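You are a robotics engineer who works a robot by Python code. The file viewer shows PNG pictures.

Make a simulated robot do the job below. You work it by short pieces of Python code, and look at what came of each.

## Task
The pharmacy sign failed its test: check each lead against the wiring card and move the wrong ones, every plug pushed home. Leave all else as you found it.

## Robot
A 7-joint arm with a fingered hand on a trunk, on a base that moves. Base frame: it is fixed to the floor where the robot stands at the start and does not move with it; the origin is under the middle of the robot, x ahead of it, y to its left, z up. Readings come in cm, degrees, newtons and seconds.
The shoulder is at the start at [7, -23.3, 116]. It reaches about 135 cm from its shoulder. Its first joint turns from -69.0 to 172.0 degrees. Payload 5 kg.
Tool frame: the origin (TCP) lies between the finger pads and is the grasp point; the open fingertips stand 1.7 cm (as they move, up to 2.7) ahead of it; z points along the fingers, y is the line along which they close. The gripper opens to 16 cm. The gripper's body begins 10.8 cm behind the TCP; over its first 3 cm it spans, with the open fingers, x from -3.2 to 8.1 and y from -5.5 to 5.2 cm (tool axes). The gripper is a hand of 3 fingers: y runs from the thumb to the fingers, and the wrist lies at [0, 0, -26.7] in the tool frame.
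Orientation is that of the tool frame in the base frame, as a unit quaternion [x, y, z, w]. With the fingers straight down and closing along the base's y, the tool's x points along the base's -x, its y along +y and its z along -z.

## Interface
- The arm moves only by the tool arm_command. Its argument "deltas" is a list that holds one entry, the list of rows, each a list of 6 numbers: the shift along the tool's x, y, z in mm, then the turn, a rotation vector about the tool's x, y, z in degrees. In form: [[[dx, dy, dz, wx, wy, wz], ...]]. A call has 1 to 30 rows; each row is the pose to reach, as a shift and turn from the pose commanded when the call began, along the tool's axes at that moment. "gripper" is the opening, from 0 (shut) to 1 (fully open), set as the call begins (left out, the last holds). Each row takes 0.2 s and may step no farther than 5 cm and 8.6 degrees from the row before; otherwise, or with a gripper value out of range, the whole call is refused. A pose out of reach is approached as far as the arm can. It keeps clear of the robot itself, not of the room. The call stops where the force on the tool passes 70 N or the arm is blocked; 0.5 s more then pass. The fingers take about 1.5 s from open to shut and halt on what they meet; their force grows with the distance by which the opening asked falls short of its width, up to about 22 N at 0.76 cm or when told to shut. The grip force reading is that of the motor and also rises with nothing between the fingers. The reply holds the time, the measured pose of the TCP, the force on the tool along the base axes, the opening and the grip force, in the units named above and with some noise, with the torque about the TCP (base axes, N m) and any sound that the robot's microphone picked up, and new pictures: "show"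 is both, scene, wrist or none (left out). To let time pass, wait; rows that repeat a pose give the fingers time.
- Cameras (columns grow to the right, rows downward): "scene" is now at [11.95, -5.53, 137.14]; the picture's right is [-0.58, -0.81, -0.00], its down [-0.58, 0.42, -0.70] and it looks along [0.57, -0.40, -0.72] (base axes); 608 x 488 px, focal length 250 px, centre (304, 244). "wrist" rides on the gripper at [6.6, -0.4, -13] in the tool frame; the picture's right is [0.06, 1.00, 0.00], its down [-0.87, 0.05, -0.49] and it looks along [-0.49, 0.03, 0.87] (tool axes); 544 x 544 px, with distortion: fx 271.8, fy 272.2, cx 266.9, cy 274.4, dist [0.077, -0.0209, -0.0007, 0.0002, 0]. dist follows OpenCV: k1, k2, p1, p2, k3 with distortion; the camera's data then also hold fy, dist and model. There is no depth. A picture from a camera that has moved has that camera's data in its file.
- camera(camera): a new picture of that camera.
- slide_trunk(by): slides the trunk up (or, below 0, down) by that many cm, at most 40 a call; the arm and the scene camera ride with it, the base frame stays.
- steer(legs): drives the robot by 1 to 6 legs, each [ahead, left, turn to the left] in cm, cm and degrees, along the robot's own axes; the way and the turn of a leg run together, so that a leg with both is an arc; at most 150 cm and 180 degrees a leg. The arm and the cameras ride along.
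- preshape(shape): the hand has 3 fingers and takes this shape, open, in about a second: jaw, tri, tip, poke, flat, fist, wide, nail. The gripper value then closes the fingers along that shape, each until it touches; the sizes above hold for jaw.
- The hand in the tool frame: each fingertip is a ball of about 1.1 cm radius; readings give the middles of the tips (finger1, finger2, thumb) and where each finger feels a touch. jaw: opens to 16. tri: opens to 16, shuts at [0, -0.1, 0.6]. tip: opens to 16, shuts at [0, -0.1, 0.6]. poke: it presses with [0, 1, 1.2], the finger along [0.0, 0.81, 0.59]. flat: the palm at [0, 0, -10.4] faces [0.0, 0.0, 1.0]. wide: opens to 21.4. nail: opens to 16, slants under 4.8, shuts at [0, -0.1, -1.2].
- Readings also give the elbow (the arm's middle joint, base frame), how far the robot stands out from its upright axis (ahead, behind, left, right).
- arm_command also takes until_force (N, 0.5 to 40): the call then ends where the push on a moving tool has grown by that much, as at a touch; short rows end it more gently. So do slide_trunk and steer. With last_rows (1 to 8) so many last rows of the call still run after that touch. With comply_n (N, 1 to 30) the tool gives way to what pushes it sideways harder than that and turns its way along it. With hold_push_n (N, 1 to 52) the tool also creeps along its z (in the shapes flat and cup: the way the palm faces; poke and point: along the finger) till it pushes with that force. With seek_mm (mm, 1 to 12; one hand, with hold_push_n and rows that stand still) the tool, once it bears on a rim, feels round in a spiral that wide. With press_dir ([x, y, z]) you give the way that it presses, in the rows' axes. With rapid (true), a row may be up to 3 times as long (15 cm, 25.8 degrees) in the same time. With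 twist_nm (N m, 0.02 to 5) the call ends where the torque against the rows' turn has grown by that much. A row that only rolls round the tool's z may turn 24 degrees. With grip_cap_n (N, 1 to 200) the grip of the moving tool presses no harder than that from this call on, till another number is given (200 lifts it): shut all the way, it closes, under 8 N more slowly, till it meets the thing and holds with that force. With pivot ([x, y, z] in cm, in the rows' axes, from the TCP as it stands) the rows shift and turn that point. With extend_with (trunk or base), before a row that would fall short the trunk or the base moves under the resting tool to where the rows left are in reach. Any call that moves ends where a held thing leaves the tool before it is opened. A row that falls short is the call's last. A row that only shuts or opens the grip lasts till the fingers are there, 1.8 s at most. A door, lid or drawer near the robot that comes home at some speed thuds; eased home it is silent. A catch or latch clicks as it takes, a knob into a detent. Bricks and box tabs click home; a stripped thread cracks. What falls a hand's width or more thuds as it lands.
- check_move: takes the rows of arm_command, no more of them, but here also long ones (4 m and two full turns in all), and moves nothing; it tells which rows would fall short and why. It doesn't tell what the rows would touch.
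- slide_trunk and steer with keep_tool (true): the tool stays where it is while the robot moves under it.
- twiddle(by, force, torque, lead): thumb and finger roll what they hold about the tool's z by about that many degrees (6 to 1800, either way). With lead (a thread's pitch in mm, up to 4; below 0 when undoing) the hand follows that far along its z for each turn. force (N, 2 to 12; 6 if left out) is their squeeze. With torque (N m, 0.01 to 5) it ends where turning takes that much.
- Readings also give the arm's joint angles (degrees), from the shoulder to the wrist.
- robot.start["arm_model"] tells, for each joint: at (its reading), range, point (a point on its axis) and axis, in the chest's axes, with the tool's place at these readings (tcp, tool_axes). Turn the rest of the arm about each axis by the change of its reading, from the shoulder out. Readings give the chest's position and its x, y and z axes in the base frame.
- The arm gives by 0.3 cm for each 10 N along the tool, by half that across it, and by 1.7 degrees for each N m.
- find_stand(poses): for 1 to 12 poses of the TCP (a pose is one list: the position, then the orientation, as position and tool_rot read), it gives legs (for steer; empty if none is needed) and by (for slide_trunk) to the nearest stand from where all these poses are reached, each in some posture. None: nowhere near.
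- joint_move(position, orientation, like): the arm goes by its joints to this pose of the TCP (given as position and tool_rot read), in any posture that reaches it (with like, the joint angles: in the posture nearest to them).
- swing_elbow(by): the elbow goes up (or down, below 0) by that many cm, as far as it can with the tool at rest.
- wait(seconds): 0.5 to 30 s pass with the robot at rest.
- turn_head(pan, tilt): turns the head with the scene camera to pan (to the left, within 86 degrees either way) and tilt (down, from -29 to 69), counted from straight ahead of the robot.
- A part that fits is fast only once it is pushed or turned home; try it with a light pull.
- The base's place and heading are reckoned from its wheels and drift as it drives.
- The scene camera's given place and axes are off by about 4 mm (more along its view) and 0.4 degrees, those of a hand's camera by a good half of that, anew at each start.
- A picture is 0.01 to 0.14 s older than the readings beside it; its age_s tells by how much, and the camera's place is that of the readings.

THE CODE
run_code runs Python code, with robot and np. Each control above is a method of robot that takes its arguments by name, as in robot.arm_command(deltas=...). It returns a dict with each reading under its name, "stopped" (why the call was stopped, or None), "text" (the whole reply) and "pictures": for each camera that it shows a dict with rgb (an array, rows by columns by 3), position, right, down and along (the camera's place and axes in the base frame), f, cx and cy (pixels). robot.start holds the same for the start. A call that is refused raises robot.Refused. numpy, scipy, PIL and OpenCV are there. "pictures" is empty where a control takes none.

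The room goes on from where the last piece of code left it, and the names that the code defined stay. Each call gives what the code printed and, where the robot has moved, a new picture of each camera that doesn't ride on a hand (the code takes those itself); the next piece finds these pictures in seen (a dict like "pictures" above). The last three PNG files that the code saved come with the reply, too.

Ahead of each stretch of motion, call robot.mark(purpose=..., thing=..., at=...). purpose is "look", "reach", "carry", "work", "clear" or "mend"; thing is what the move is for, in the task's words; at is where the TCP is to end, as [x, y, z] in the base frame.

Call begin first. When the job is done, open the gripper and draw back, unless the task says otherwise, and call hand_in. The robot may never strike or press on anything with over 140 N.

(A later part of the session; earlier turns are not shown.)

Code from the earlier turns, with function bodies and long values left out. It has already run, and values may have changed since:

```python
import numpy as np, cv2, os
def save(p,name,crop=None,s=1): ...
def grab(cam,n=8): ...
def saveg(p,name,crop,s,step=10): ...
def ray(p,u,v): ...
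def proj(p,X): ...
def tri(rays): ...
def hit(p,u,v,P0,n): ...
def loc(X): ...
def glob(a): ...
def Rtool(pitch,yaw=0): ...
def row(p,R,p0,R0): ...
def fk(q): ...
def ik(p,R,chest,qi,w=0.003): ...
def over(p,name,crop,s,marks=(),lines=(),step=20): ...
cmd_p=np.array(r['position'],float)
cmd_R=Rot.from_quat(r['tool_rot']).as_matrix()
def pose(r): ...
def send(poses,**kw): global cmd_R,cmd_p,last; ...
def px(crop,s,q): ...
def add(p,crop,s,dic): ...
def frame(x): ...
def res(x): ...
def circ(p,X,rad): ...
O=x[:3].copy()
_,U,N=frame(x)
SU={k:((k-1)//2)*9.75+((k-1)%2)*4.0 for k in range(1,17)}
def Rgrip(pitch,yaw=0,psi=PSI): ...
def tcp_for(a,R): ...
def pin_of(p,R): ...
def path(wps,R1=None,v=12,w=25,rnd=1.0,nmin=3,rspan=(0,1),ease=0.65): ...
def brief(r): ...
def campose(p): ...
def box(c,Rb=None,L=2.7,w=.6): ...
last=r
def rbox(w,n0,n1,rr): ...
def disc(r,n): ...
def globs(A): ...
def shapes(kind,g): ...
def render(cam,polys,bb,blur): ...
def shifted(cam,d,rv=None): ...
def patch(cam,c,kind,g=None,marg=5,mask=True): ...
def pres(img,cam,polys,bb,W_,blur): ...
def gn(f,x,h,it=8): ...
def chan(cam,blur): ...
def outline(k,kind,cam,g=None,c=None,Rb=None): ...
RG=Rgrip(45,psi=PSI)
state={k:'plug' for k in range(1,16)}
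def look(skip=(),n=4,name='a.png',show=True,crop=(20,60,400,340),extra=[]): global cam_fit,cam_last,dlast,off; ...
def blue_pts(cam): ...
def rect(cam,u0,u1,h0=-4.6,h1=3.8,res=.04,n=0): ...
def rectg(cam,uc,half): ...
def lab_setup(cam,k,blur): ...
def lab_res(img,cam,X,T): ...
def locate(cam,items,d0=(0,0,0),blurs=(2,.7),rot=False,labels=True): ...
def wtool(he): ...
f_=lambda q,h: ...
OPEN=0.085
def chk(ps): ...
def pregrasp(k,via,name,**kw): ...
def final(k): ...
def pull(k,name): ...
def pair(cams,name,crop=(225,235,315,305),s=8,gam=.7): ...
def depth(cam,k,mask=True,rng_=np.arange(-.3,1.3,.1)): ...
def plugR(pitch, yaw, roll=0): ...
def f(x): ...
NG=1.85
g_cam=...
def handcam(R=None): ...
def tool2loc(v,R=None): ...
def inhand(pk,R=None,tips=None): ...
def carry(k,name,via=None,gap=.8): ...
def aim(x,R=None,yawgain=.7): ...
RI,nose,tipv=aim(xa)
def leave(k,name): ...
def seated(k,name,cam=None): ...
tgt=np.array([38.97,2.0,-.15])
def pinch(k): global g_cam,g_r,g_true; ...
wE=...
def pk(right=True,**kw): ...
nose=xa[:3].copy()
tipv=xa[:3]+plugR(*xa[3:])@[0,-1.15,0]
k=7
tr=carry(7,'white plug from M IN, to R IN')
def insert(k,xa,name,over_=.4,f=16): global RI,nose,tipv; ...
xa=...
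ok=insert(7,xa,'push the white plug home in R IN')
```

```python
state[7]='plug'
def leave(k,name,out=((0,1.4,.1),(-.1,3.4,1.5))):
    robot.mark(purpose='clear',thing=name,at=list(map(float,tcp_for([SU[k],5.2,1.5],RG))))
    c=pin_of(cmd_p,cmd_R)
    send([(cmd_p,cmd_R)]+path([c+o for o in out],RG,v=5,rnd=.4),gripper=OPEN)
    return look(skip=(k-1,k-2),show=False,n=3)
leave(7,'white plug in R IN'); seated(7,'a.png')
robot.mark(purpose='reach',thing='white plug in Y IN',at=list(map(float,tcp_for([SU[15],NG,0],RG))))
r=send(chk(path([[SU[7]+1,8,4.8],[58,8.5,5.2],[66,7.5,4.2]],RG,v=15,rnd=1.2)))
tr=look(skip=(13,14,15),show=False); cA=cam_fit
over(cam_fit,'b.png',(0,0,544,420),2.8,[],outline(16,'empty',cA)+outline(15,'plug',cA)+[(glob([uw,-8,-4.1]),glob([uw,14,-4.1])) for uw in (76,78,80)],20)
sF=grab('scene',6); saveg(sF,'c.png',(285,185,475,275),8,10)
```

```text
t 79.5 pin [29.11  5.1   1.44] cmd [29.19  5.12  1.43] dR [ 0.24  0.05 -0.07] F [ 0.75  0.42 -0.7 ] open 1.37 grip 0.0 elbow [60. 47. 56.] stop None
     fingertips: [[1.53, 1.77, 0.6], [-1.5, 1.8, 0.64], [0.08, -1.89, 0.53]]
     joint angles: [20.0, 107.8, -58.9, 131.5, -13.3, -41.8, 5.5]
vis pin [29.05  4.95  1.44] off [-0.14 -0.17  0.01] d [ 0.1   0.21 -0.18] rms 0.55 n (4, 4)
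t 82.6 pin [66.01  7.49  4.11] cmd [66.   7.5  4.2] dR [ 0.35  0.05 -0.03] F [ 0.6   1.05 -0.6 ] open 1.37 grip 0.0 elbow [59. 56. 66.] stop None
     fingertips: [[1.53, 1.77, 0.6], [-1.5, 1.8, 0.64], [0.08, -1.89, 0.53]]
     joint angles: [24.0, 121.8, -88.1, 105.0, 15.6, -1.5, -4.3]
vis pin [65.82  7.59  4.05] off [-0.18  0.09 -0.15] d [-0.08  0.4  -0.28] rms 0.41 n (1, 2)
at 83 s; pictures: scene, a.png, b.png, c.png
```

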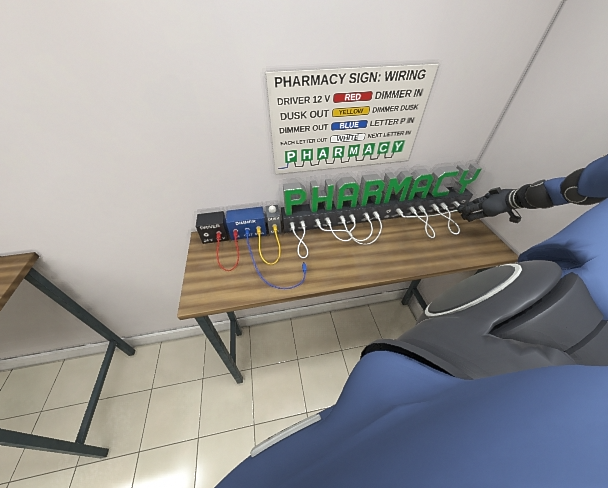

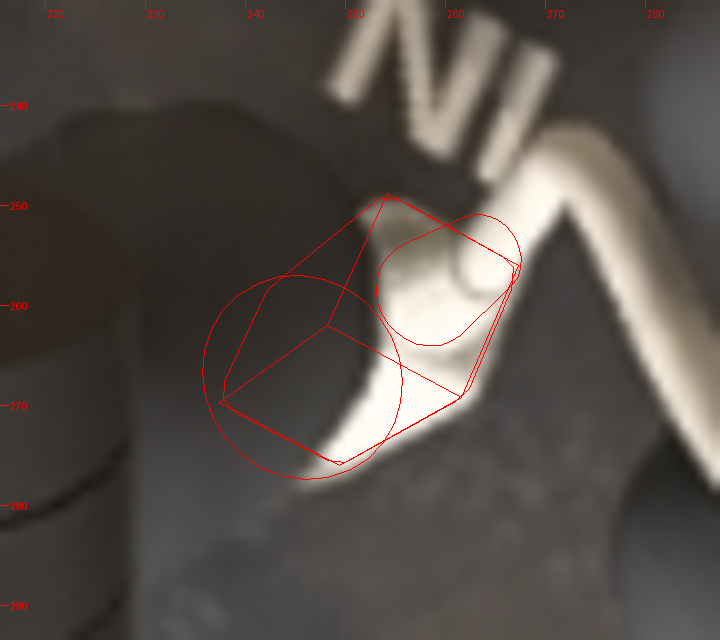

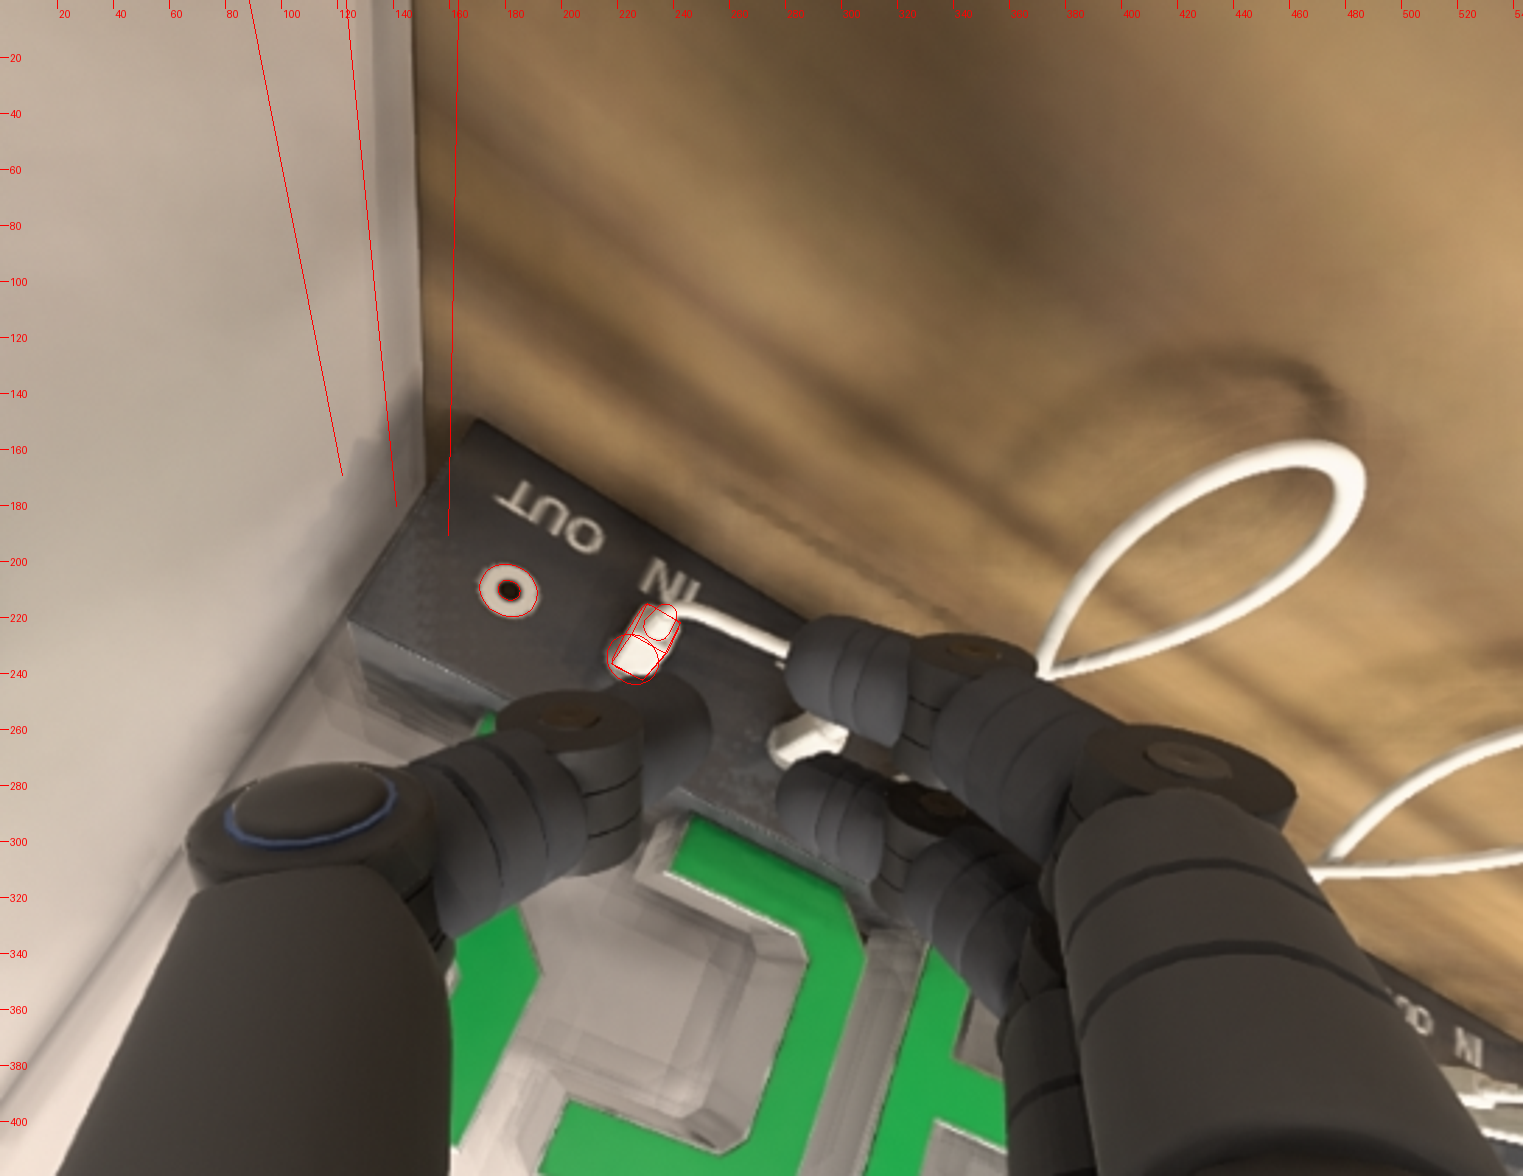

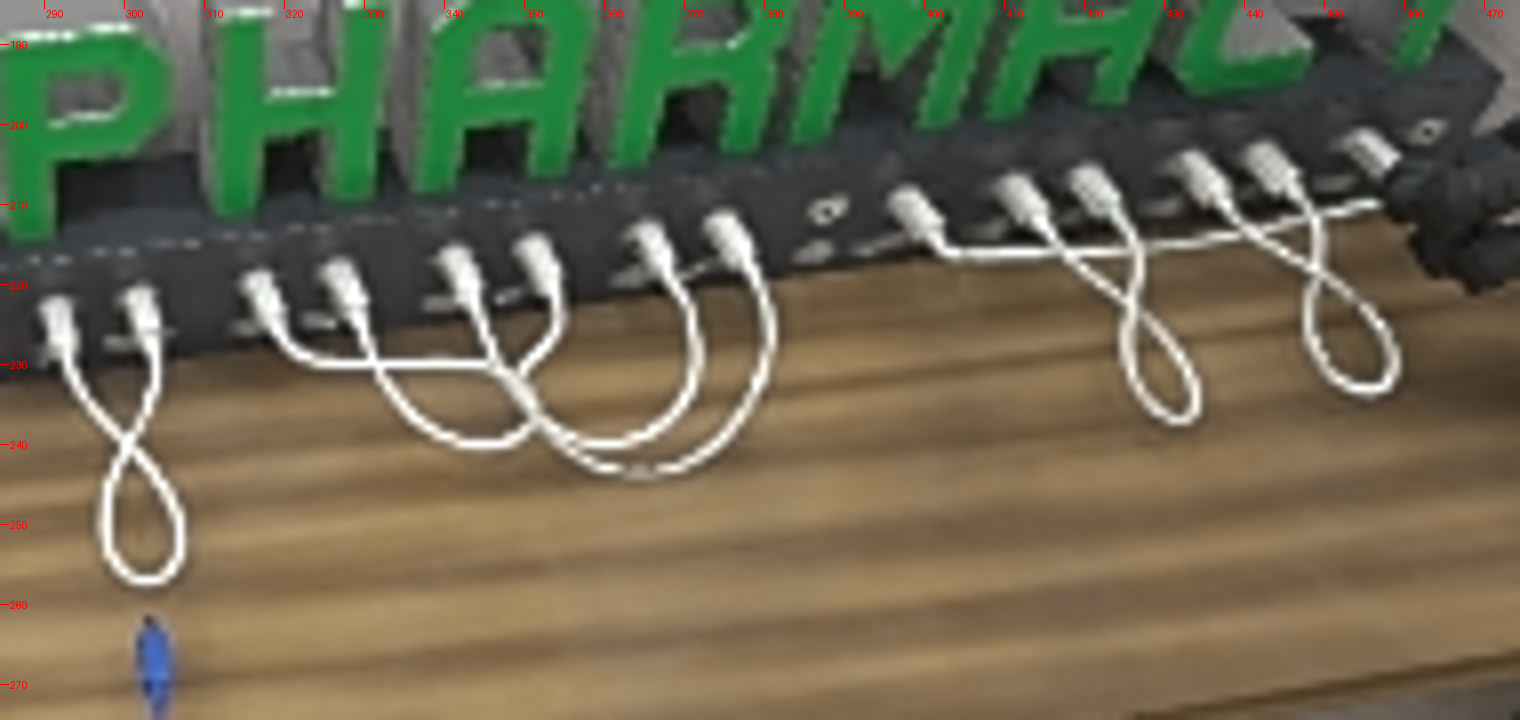

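```python
for q in [(246,217.5),(260,222.5),(280,232)]:
    print(q,[np.round(loc(hit(cA,*q,O+n_*N,N)),2) for n_ in (4.2,4.7)])
k=15
r=send(path([np.array([68.0,5.9,2.2])-off,np.array([68.15,4.6,.7])-off,np.array([68.2,3.4,-.25])-off],RG,v=4,rnd=.3),until_force=5)
tr=look(skip=(13,14,15),show=False); seated(15,'a.png'); saveg(cam_last,'b.png',(150,160,450,360),4.5,20)
```

```text
(246, 217.5) [array([67.8 ,  4.2 , -0.22]), array([67.85,  4.7 ,  0.04])]
(260, 222.5) [array([66.72,  4.2 , -0.45]), array([66.8 ,  4.7 , -0.18])]
(280, 232) [array([65.04,  4.2 , -0.61]), array([65.17,  4.7 , -0.34])]
t 85.8 pin [68.19  3.22 -0.19] cmd [68.38  3.31 -0.1 ] dR [ 0.24  0.05 -0.07] F [-0.64  0.52  1.5 ] open 1.33 grip 0.1 elbow [60. 53. 61.] stop None
     fingertips: [[1.53, 1.77, 0.6], [-1.45, 1.69, 0.64], [0.08, -1.89, 0.53]]
     joint angles: [23.9, 115.6, -87.1, 97.3, 14.7, 0.0, -4.0]
vis pin [68.16  3.52 -0.1 ] off [-0.22  0.21 -0.  ] d [-0.13  0.51 -0.12] rms 0.36 n (0, 2)
at 86 s; pictures: scene, a.png, b.png
```

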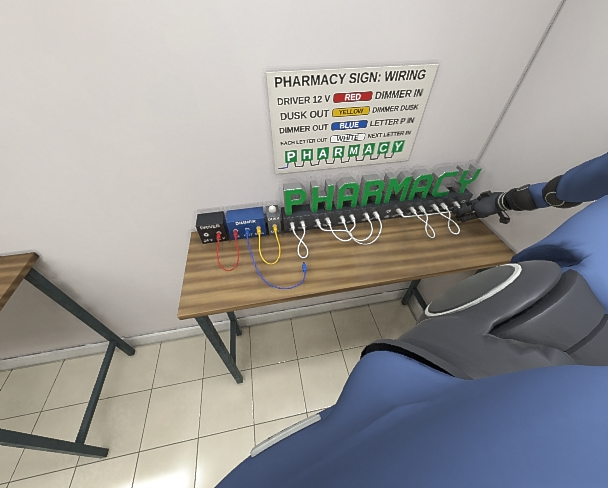

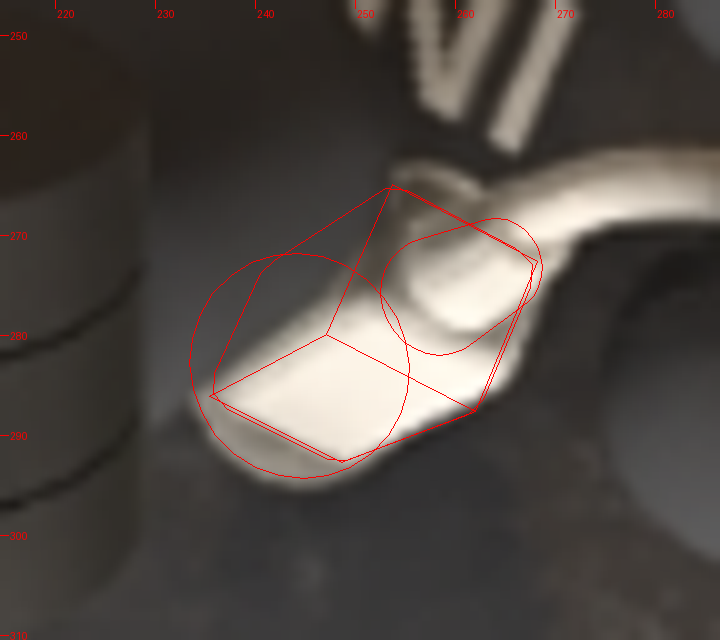

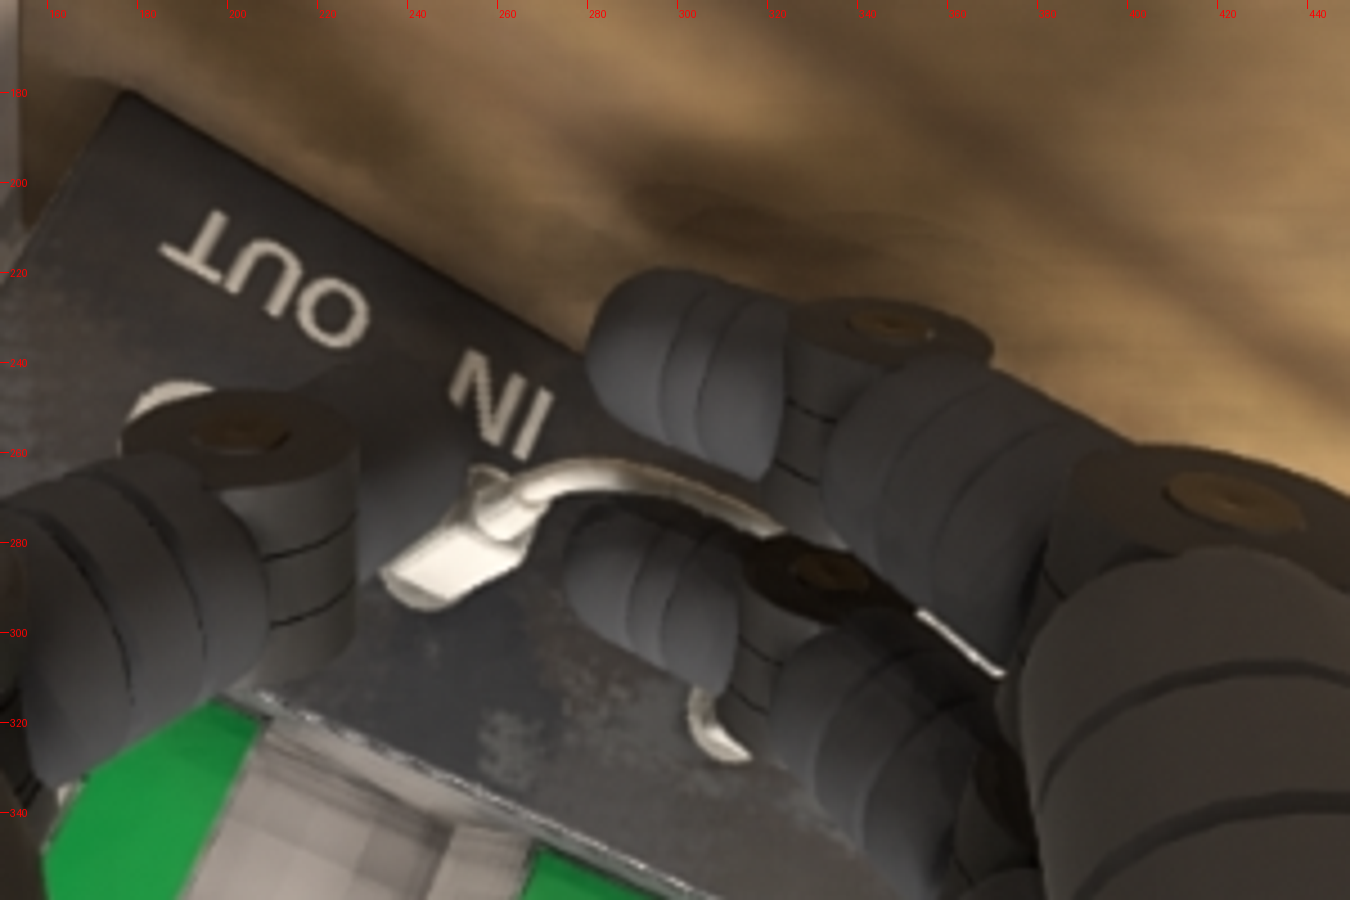

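```python
off=np.array([-.2,.13,0]); tgt=np.array([68.2,1.9,-.06])
r=send(path([tgt-off],RG,v=3),until_force=5)
tr=look(skip=(13,14,15),show=False,n=2)
if np.abs(tr-tgt).max()<.22:
    pinch(15)
    robot.mark(purpose='work',thing='pull out the white plug in Y IN',at=list(map(float,tcp_for([SU[15],4,0],RG))))
    c=pin_of(cmd_p,cmd_R); r=send(path([c+[0,1.5,0],c+[-.3,2.3,0.05]],RG,v=4,rnd=.2),until_force=30); state[15]='empty'
    wE=grab('wrist',2); pair([g_cam,wE],'a.png')
```

```text
t 86.9 pin [68.29  1.61 -0.1 ] cmd [68.4   1.77 -0.06] dR [ 0.13  0.15 -0.13] F [ 1.21 -0.24  0.  ] open 1.31 grip 0.1 elbow [60. 53. 60.] stop None
     fingertips: [[1.53, 1.77, 0.6], [-1.52, 1.74, 0.68], [0.08, -1.89, 0.53]]
     joint angles: [23.8, 114.7, -85.4, 95.9, 13.0, 0.3, -3.7]
vis pin [68.14  1.9  -0.09] off [-0.26  0.13 -0.03] d [-0.18  0.52 -0.02] rms 0.32 n (0, 2)
t 88.0 pin [68.26  1.62 -0.05] cmd [68.4   1.77 -0.06] dR [ 0.24 -0.06 -0.05] F [-0.68  0.43 -0.2 ] open 0.26 grip 14.9 elbow [60. 53. 60.] stop None
     mean force: [-0.37, 0.35, 0.03]
     fingertips: [[1.53, 0.56, 0.65], [-1.56, 1.23, 0.63], [0.02, -1.67, 0.52]]
     touch: [-, [-1.06, 0.26, 0.6], [-0.42, -0.69, 0.45]]
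     joint angles: [23.8, 114.8, -85.3, 96.0, 13.0, 0.2, -3.7]
t 89.5 pin [67.92  3.82 -0.16] cmd [68.1   4.07 -0.01] dR [ 0.24 -0.06 -0.05] F [-0.52 -0.64  0.  ] open 0.0 grip 9.9 elbow [60. 54. 61.] stop None
     fingertips: [[1.5, -0.06, 0.37], [-1.53, 1.18, 0.7], [-0.07, -1.51, 0.43]]
     touch: [-, [-1.17, 0.51, 0.77], [-0.37, -0.55, 0.58]]
     joint angles: [23.9, 116.1, -87.5, 98.3, 15.1, -0.6, -4.1]
     heard: pop
at 89 s; pictures: scene, a.png
```

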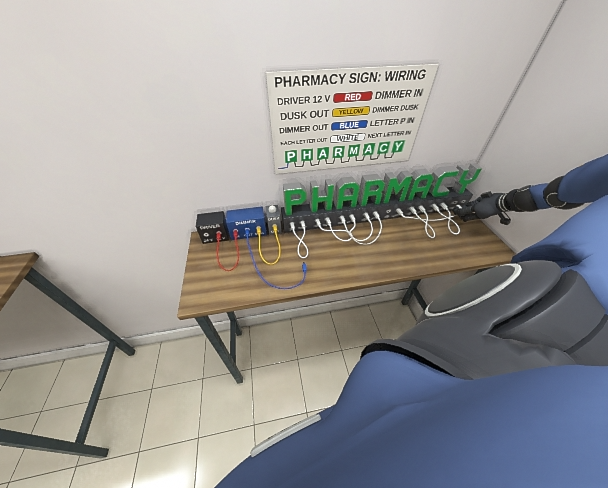

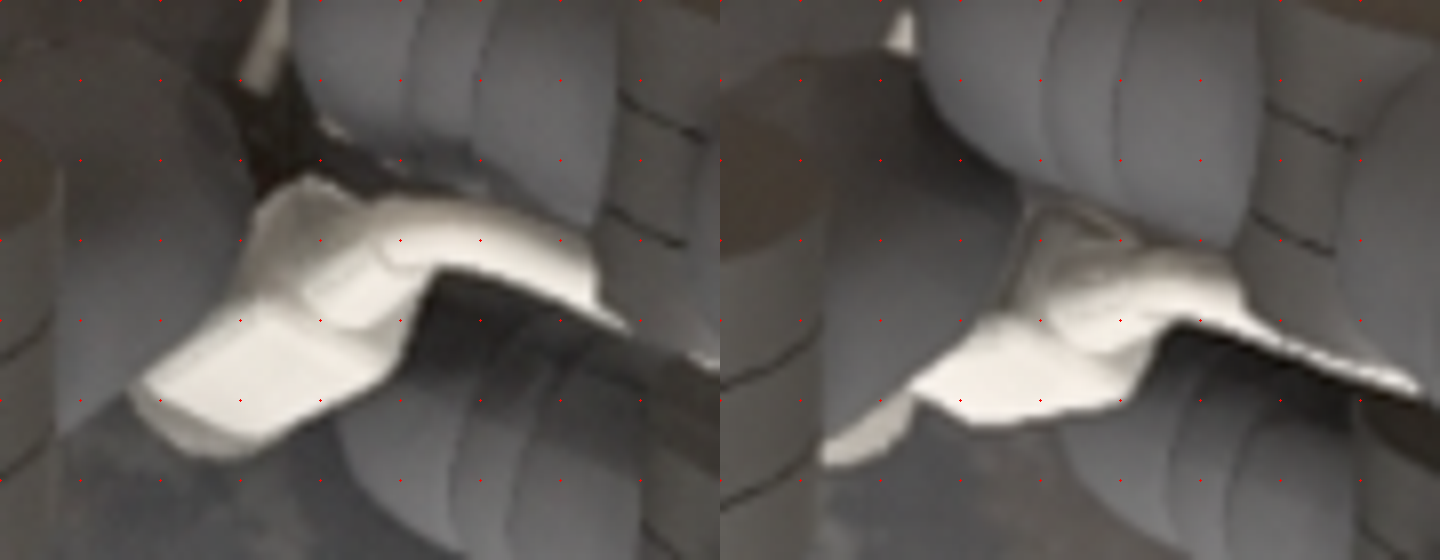

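```python
robot.mark(purpose='carry',thing='white plug from Y IN, to wait in M IN',at=list(map(float,tcp_for([SU[9],1.7,0],RG))))
r=send(chk(path([[66.3,8,1.0],[62.7,14.2,1.8],[58,19,2.0]],RG,v=9,rnd=1.5)),gripper=0.0)
wF=grab('wrist',2); sF=grab('scene',4); saveg(sF,'a.png',(370,185,520,275),9,10); save(wF,'b.png',None,2.2)
```

```text
t 92.8 pin [57.86 18.94  1.96] cmd [58. 19.  2.] dR [0.12 0.11 0.25] F [0.71 0.11 0.2 ] open 0.0 grip 9.7 elbow [58. 59. 68.] stop None
     fingertips: [[1.5, -0.06, 0.37], [-1.53, 1.18, 0.7], [-0.07, -1.51, 0.43]]
     touch: [-, [-1.11, 0.5, 0.69], [-0.28, -0.52, 0.49]]
     joint angles: [24.3, 125.6, -98.3, 120.6, 25.6, -11.0, -12.7]
at 93 s; pictures: scene, a.png, b.png
```

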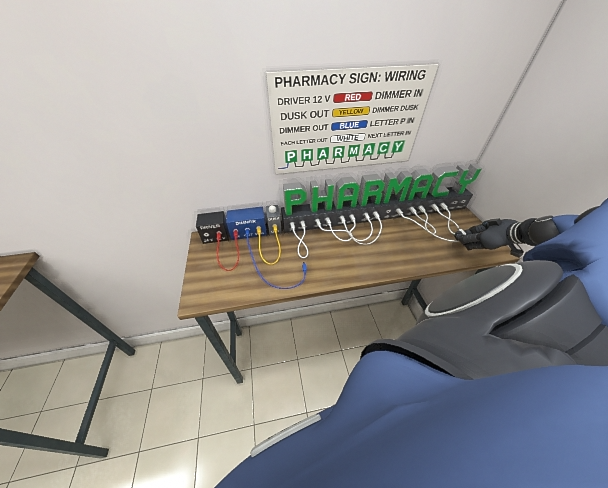

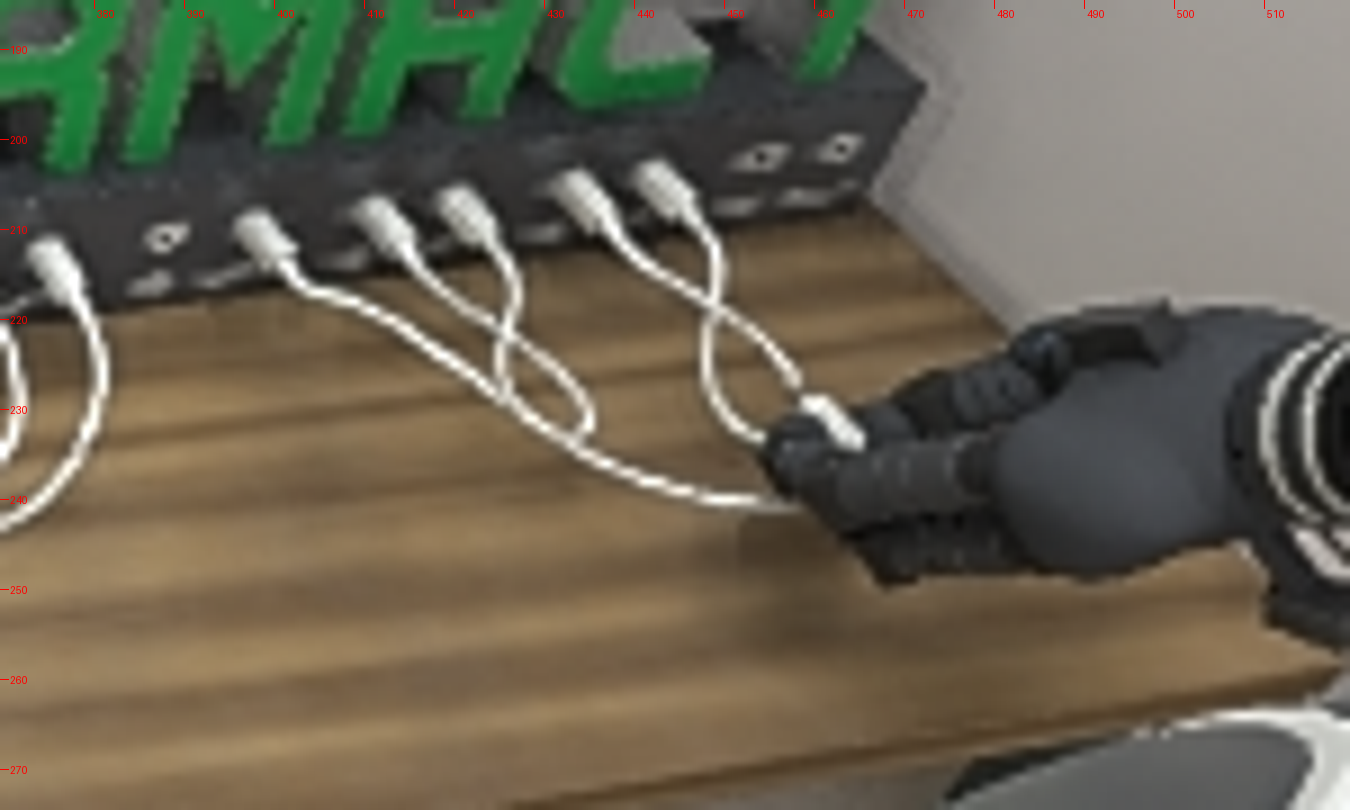

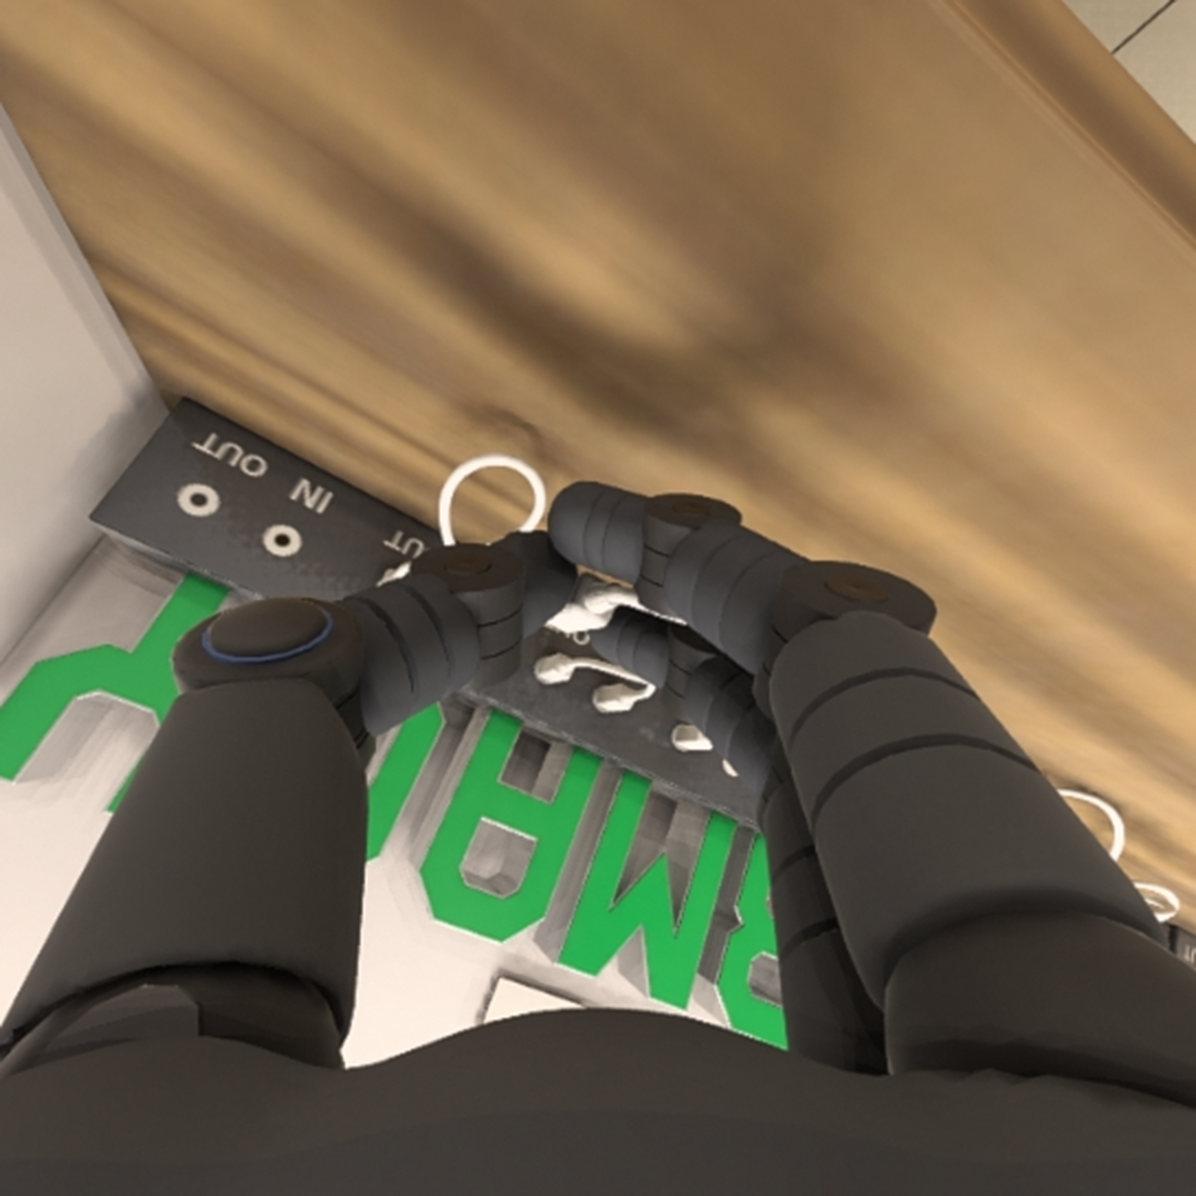

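```python
xa=inhand(pk(ftr=(985,425),ftl=(880,372),rtr=(1125,402),rtl=(1000,318),rbl=(1035,198),rb=(1090,303)) and pk(ftr=(985,425),rtr=(1125,402),rtl=(1000,318),rbl=(1035,198),rb=(1090,303)),tips=last['fingertips'])
nose=xa[:3].copy(); tipv=xa[:3]+plugR(*xa[3:])@[0,-1.15,0]
off_c=np.array([-.1,-.05,0]); dlast=np.array([0,.25,-.1])
k=9
tr=carry(9,'white plug from Y IN, to wait in M IN',via=[[51.5,21.7,2],[45,20.5,2.4],[40.3,13,2.8]])
print('tip',tr+tipv-[SU[k],0,0])
pair([wE,cam_last],'a.png'); sF=grab('scene',4); saveg(sF,'b.png',(330,185,480,275),9,10)
```

```text
nose [ 0.16 -1.53  0.06] pitch,yaw,roll [ 2.78 -1.81  2.76] pin tip [ 0.2  -2.67  0.  ] rms 0.754073575499998
tips in plug frame [array([ 0.97,  2.98, -1.47]), array([-1.53,  1.41, -0.03]), array([ 1.54,  1.53, -0.01])]
t 96.6 pin [38.82  3.46  0.08] cmd [38.9   3.52 -0.  ] dR [0.12 0.11 0.25] F [-0.33  0.48  0.1 ] open 0.0 grip 10.1 elbow [60. 50. 59.] stop None
     fingertips: [[1.5, -0.06, 0.37], [-1.53, 1.18, 0.7], [0.07, -1.35, 0.36]]
     touch: [-, [-1.06, 0.41, 0.72], [-0.31, -0.51, 0.48]]
     joint angles: [22.2, 111.9, -69.0, 123.8, -2.1, -30.4, -1.7]
vis pin [38.8   3.37  0.02] off [-0.1  -0.15  0.02] d [-0.01  0.34 -0.12] rms 0.56 n (2, 4)
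tip [-0.    0.7   0.02]
at 97 s; pictures: scene, a.png, b.png
```

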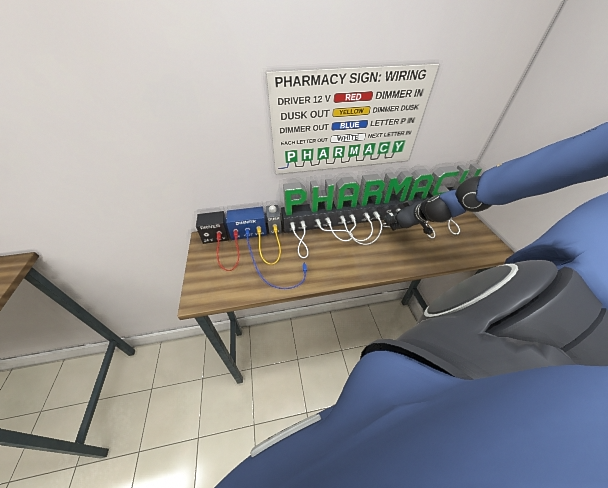

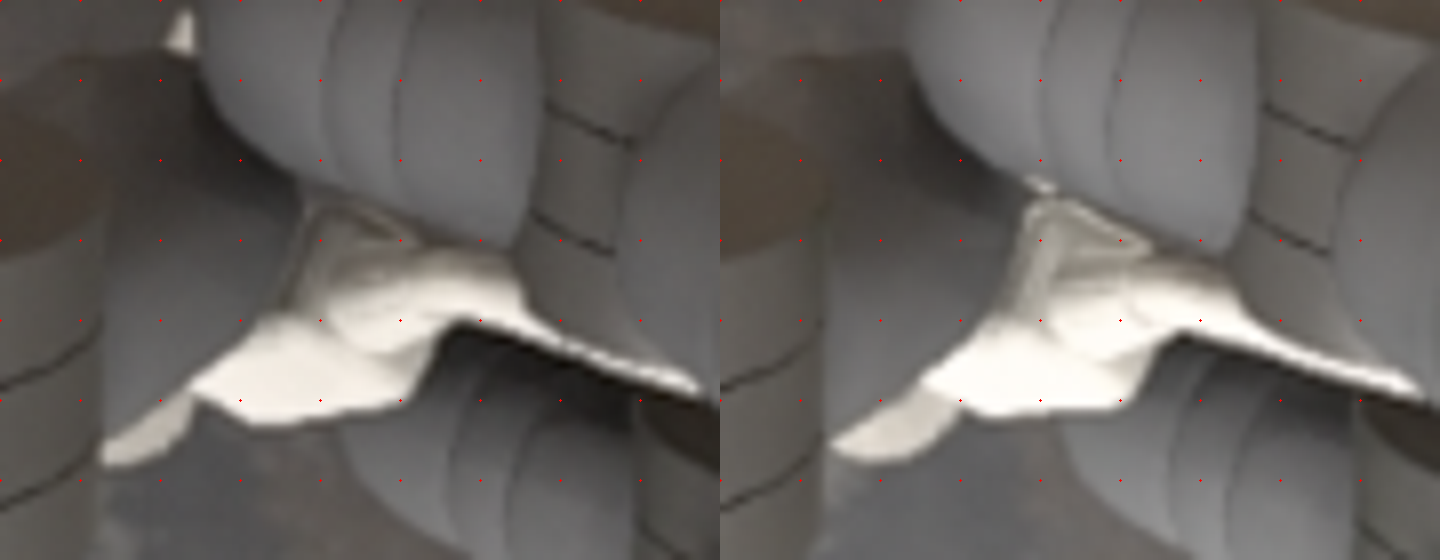

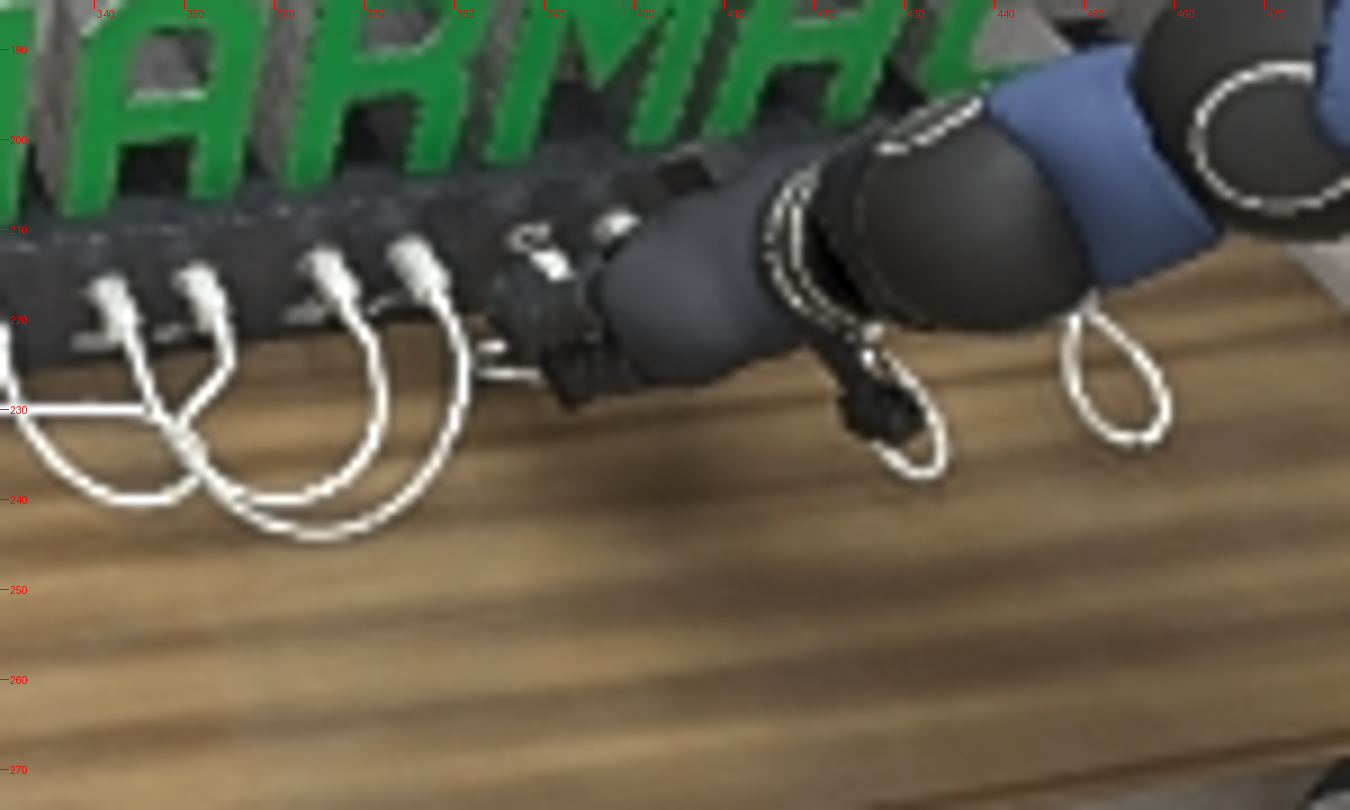

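```python
xa=inhand(pk(ftr=(990,418),rtr=(1127,405),rtl=(1003,322),rbl=(1037,200),rb=(1095,308)),tips=last['fingertips'])
ok=insert(9,xa,'push the white plug into M IN'); print(ok); seated(9,'a.png'); save(cam_last,'b.png',None,2.2)
```

```text
nose [ 0.14 -1.55 -0.02] pitch,yaw,roll [ 4.46 -2.07  3.12] pin tip [ 0.18 -2.7  -0.11] rms 0.8152287141201101
tips in plug frame [array([ 1.  ,  2.96, -1.49]), array([-1.5 ,  1.44,  0.02]), array([ 1.5 ,  1.74, -0.09])]
t 98.6 pin [39.    1.72 -0.09] cmd [38.99  1.66 -0.12] dR [ 0.03 -0.02  0.18] F [1.94 5.82 3.7 ] open 0.0 grip 22.3 elbow [60. 50. 57.] stop None
     fingertips: [[1.58, -0.17, 0.31], [-1.53, 1.18, 0.7], [-0.05, -1.14, 0.51]]
     touch: [-, [-1.09, 0.61, 0.63], [-0.18, -0.37, 0.45]]
     joint angles: [22.4, 110.3, -71.7, 122.3, 6.1, -31.4, -7.7]
     heard: snap
vis pin [38.94  1.71 -0.09] off [-0.05  0.06  0.03] d [ 0.13  0.19 -0.08] rms 0.59 n (1, 4)
nose [0.04 0.16 0.01]
True
at 99 s; pictures: scene, a.png, b.png
```

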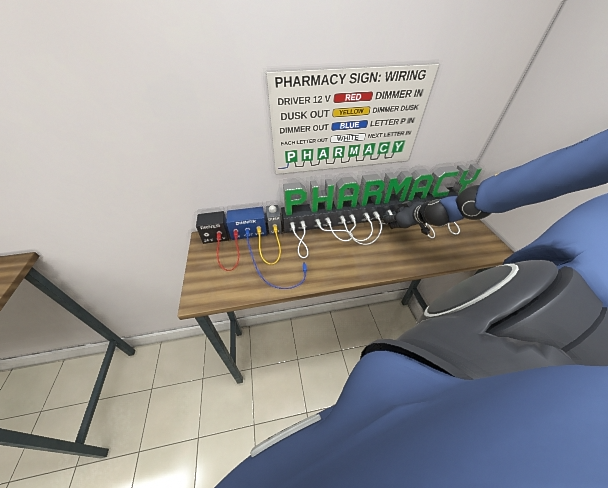

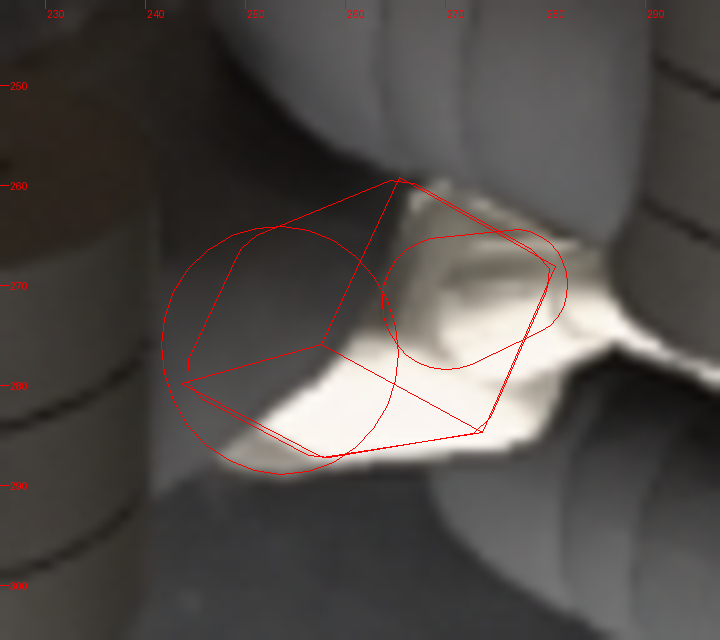

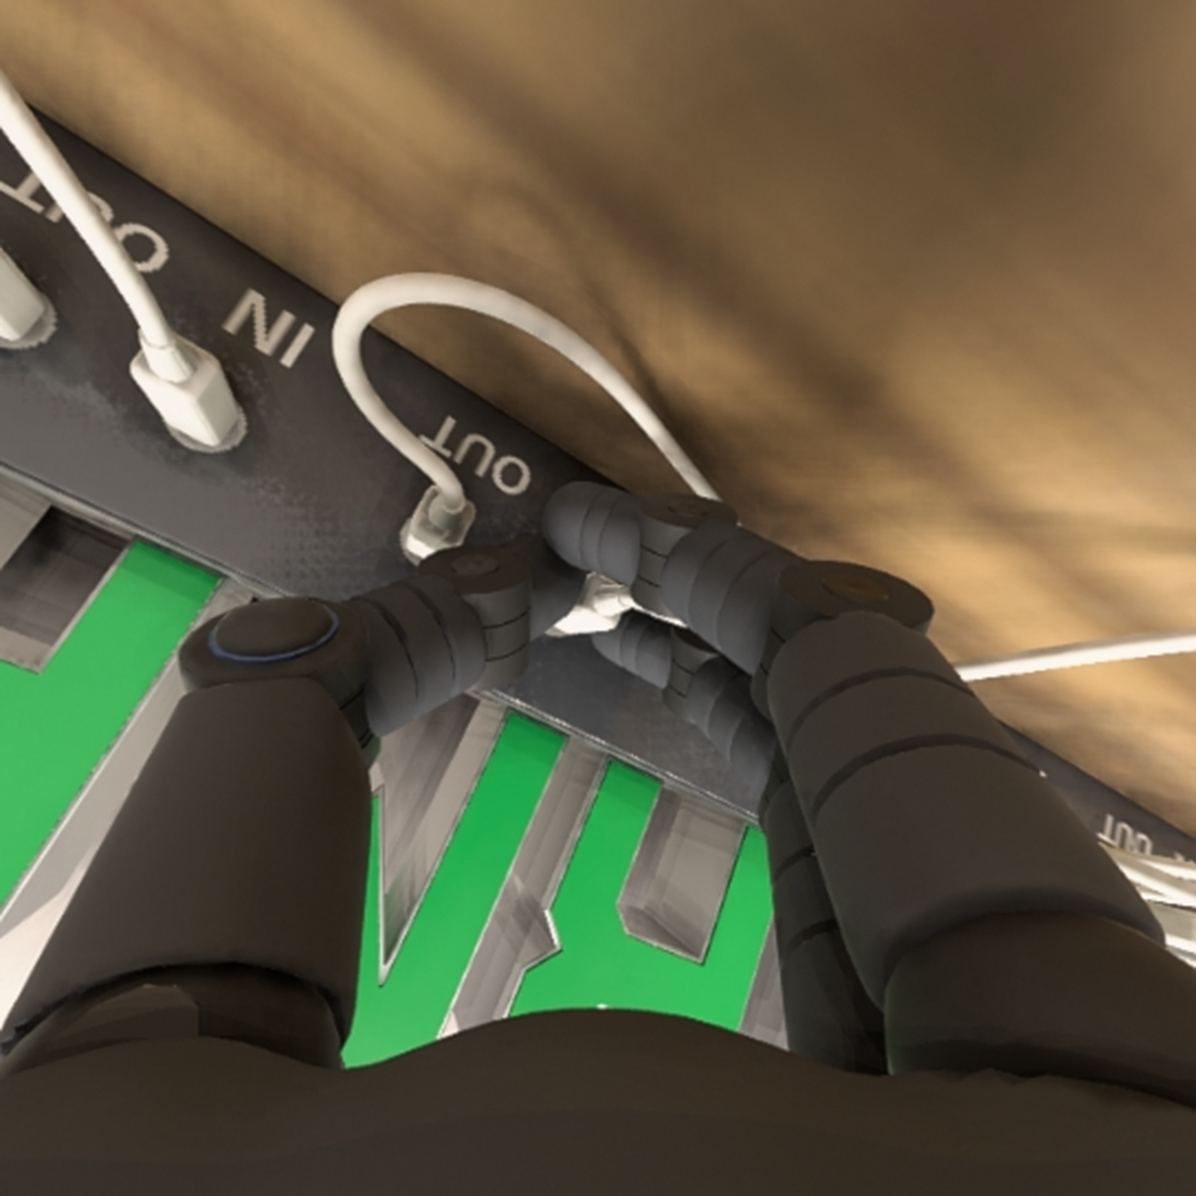

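```python
state[9]='plug'
leave(9,'white plug in M IN',out=((0,1.0,.2),(-.1,3.4,2.6))); seated(9,'a.png')
def pregrasp(k,via,name,off0,**kw):
    robot.mark(purpose='reach',thing=name,at=list(map(float,tcp_for([SU[k],NG,0],RG))))
    send(chk(path(via+[np.array([SU[k]-.7,6.6,3.8])-off0,np.array([SU[k]-.5,4.9,1.6])-off0],RG,v=12,rnd=1.0,**kw)),gripper=OPEN)
    return look(skip=(k-1,k-2),show=False)
k=13
tr=pregrasp(13,[[SU[9]+1.5,7.5,5.2]],'white plug in C IN',np.array([-.15,.05,0]))
saveg(cam_last,'b.png',(0,0,544,420),2.6,20); sF=grab('scene',4); saveg(sF,'c.png',(330,185,480,275),9,10)
```

```text
t 101.6 pin [38.74  4.95  2.45] cmd [38.89  5.06  2.48] dR [ 0.04 -0.06  0.12] F [ 0.15 -0.4   0.1 ] open 1.33 grip 0.0 elbow [60. 52. 61.] stop None
     fingertips: [[1.52, 1.7, 0.65], [-1.52, 1.62, 0.63], [-0.05, -1.88, 0.54]]
     joint angles: [22.5, 115.0, -69.0, 126.4, -2.2, -30.0, -0.6]
vis pin [38.72  4.95  2.53] off [-0.17 -0.11  0.05] d [ 0.04  0.27 -0.14] rms 0.58 n (4, 4)
t 104.3 pin [58.13  4.71  1.54] cmd [58.15  4.85  1.6 ] dR [ 0.2  -0.04  0.05] F [-0.42  0.53  0.4 ] open 1.33 grip 0.1 elbow [59. 55. 63.] stop None
     fingertips: [[1.52, 1.7, 0.65], [-1.52, 1.62, 0.63], [-0.05, -1.88, 0.54]]
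     joint angles: [23.6, 118.7, -82.5, 110.1, 10.7, -9.6, -4.9]
vis pin [57.99  4.82  1.61] off [-0.16 -0.03  0.01] d [-0.04  0.36 -0.09] rms 0.49 n (3, 4)
at 104 s; pictures: scene, a.png, b.png, c.png
```

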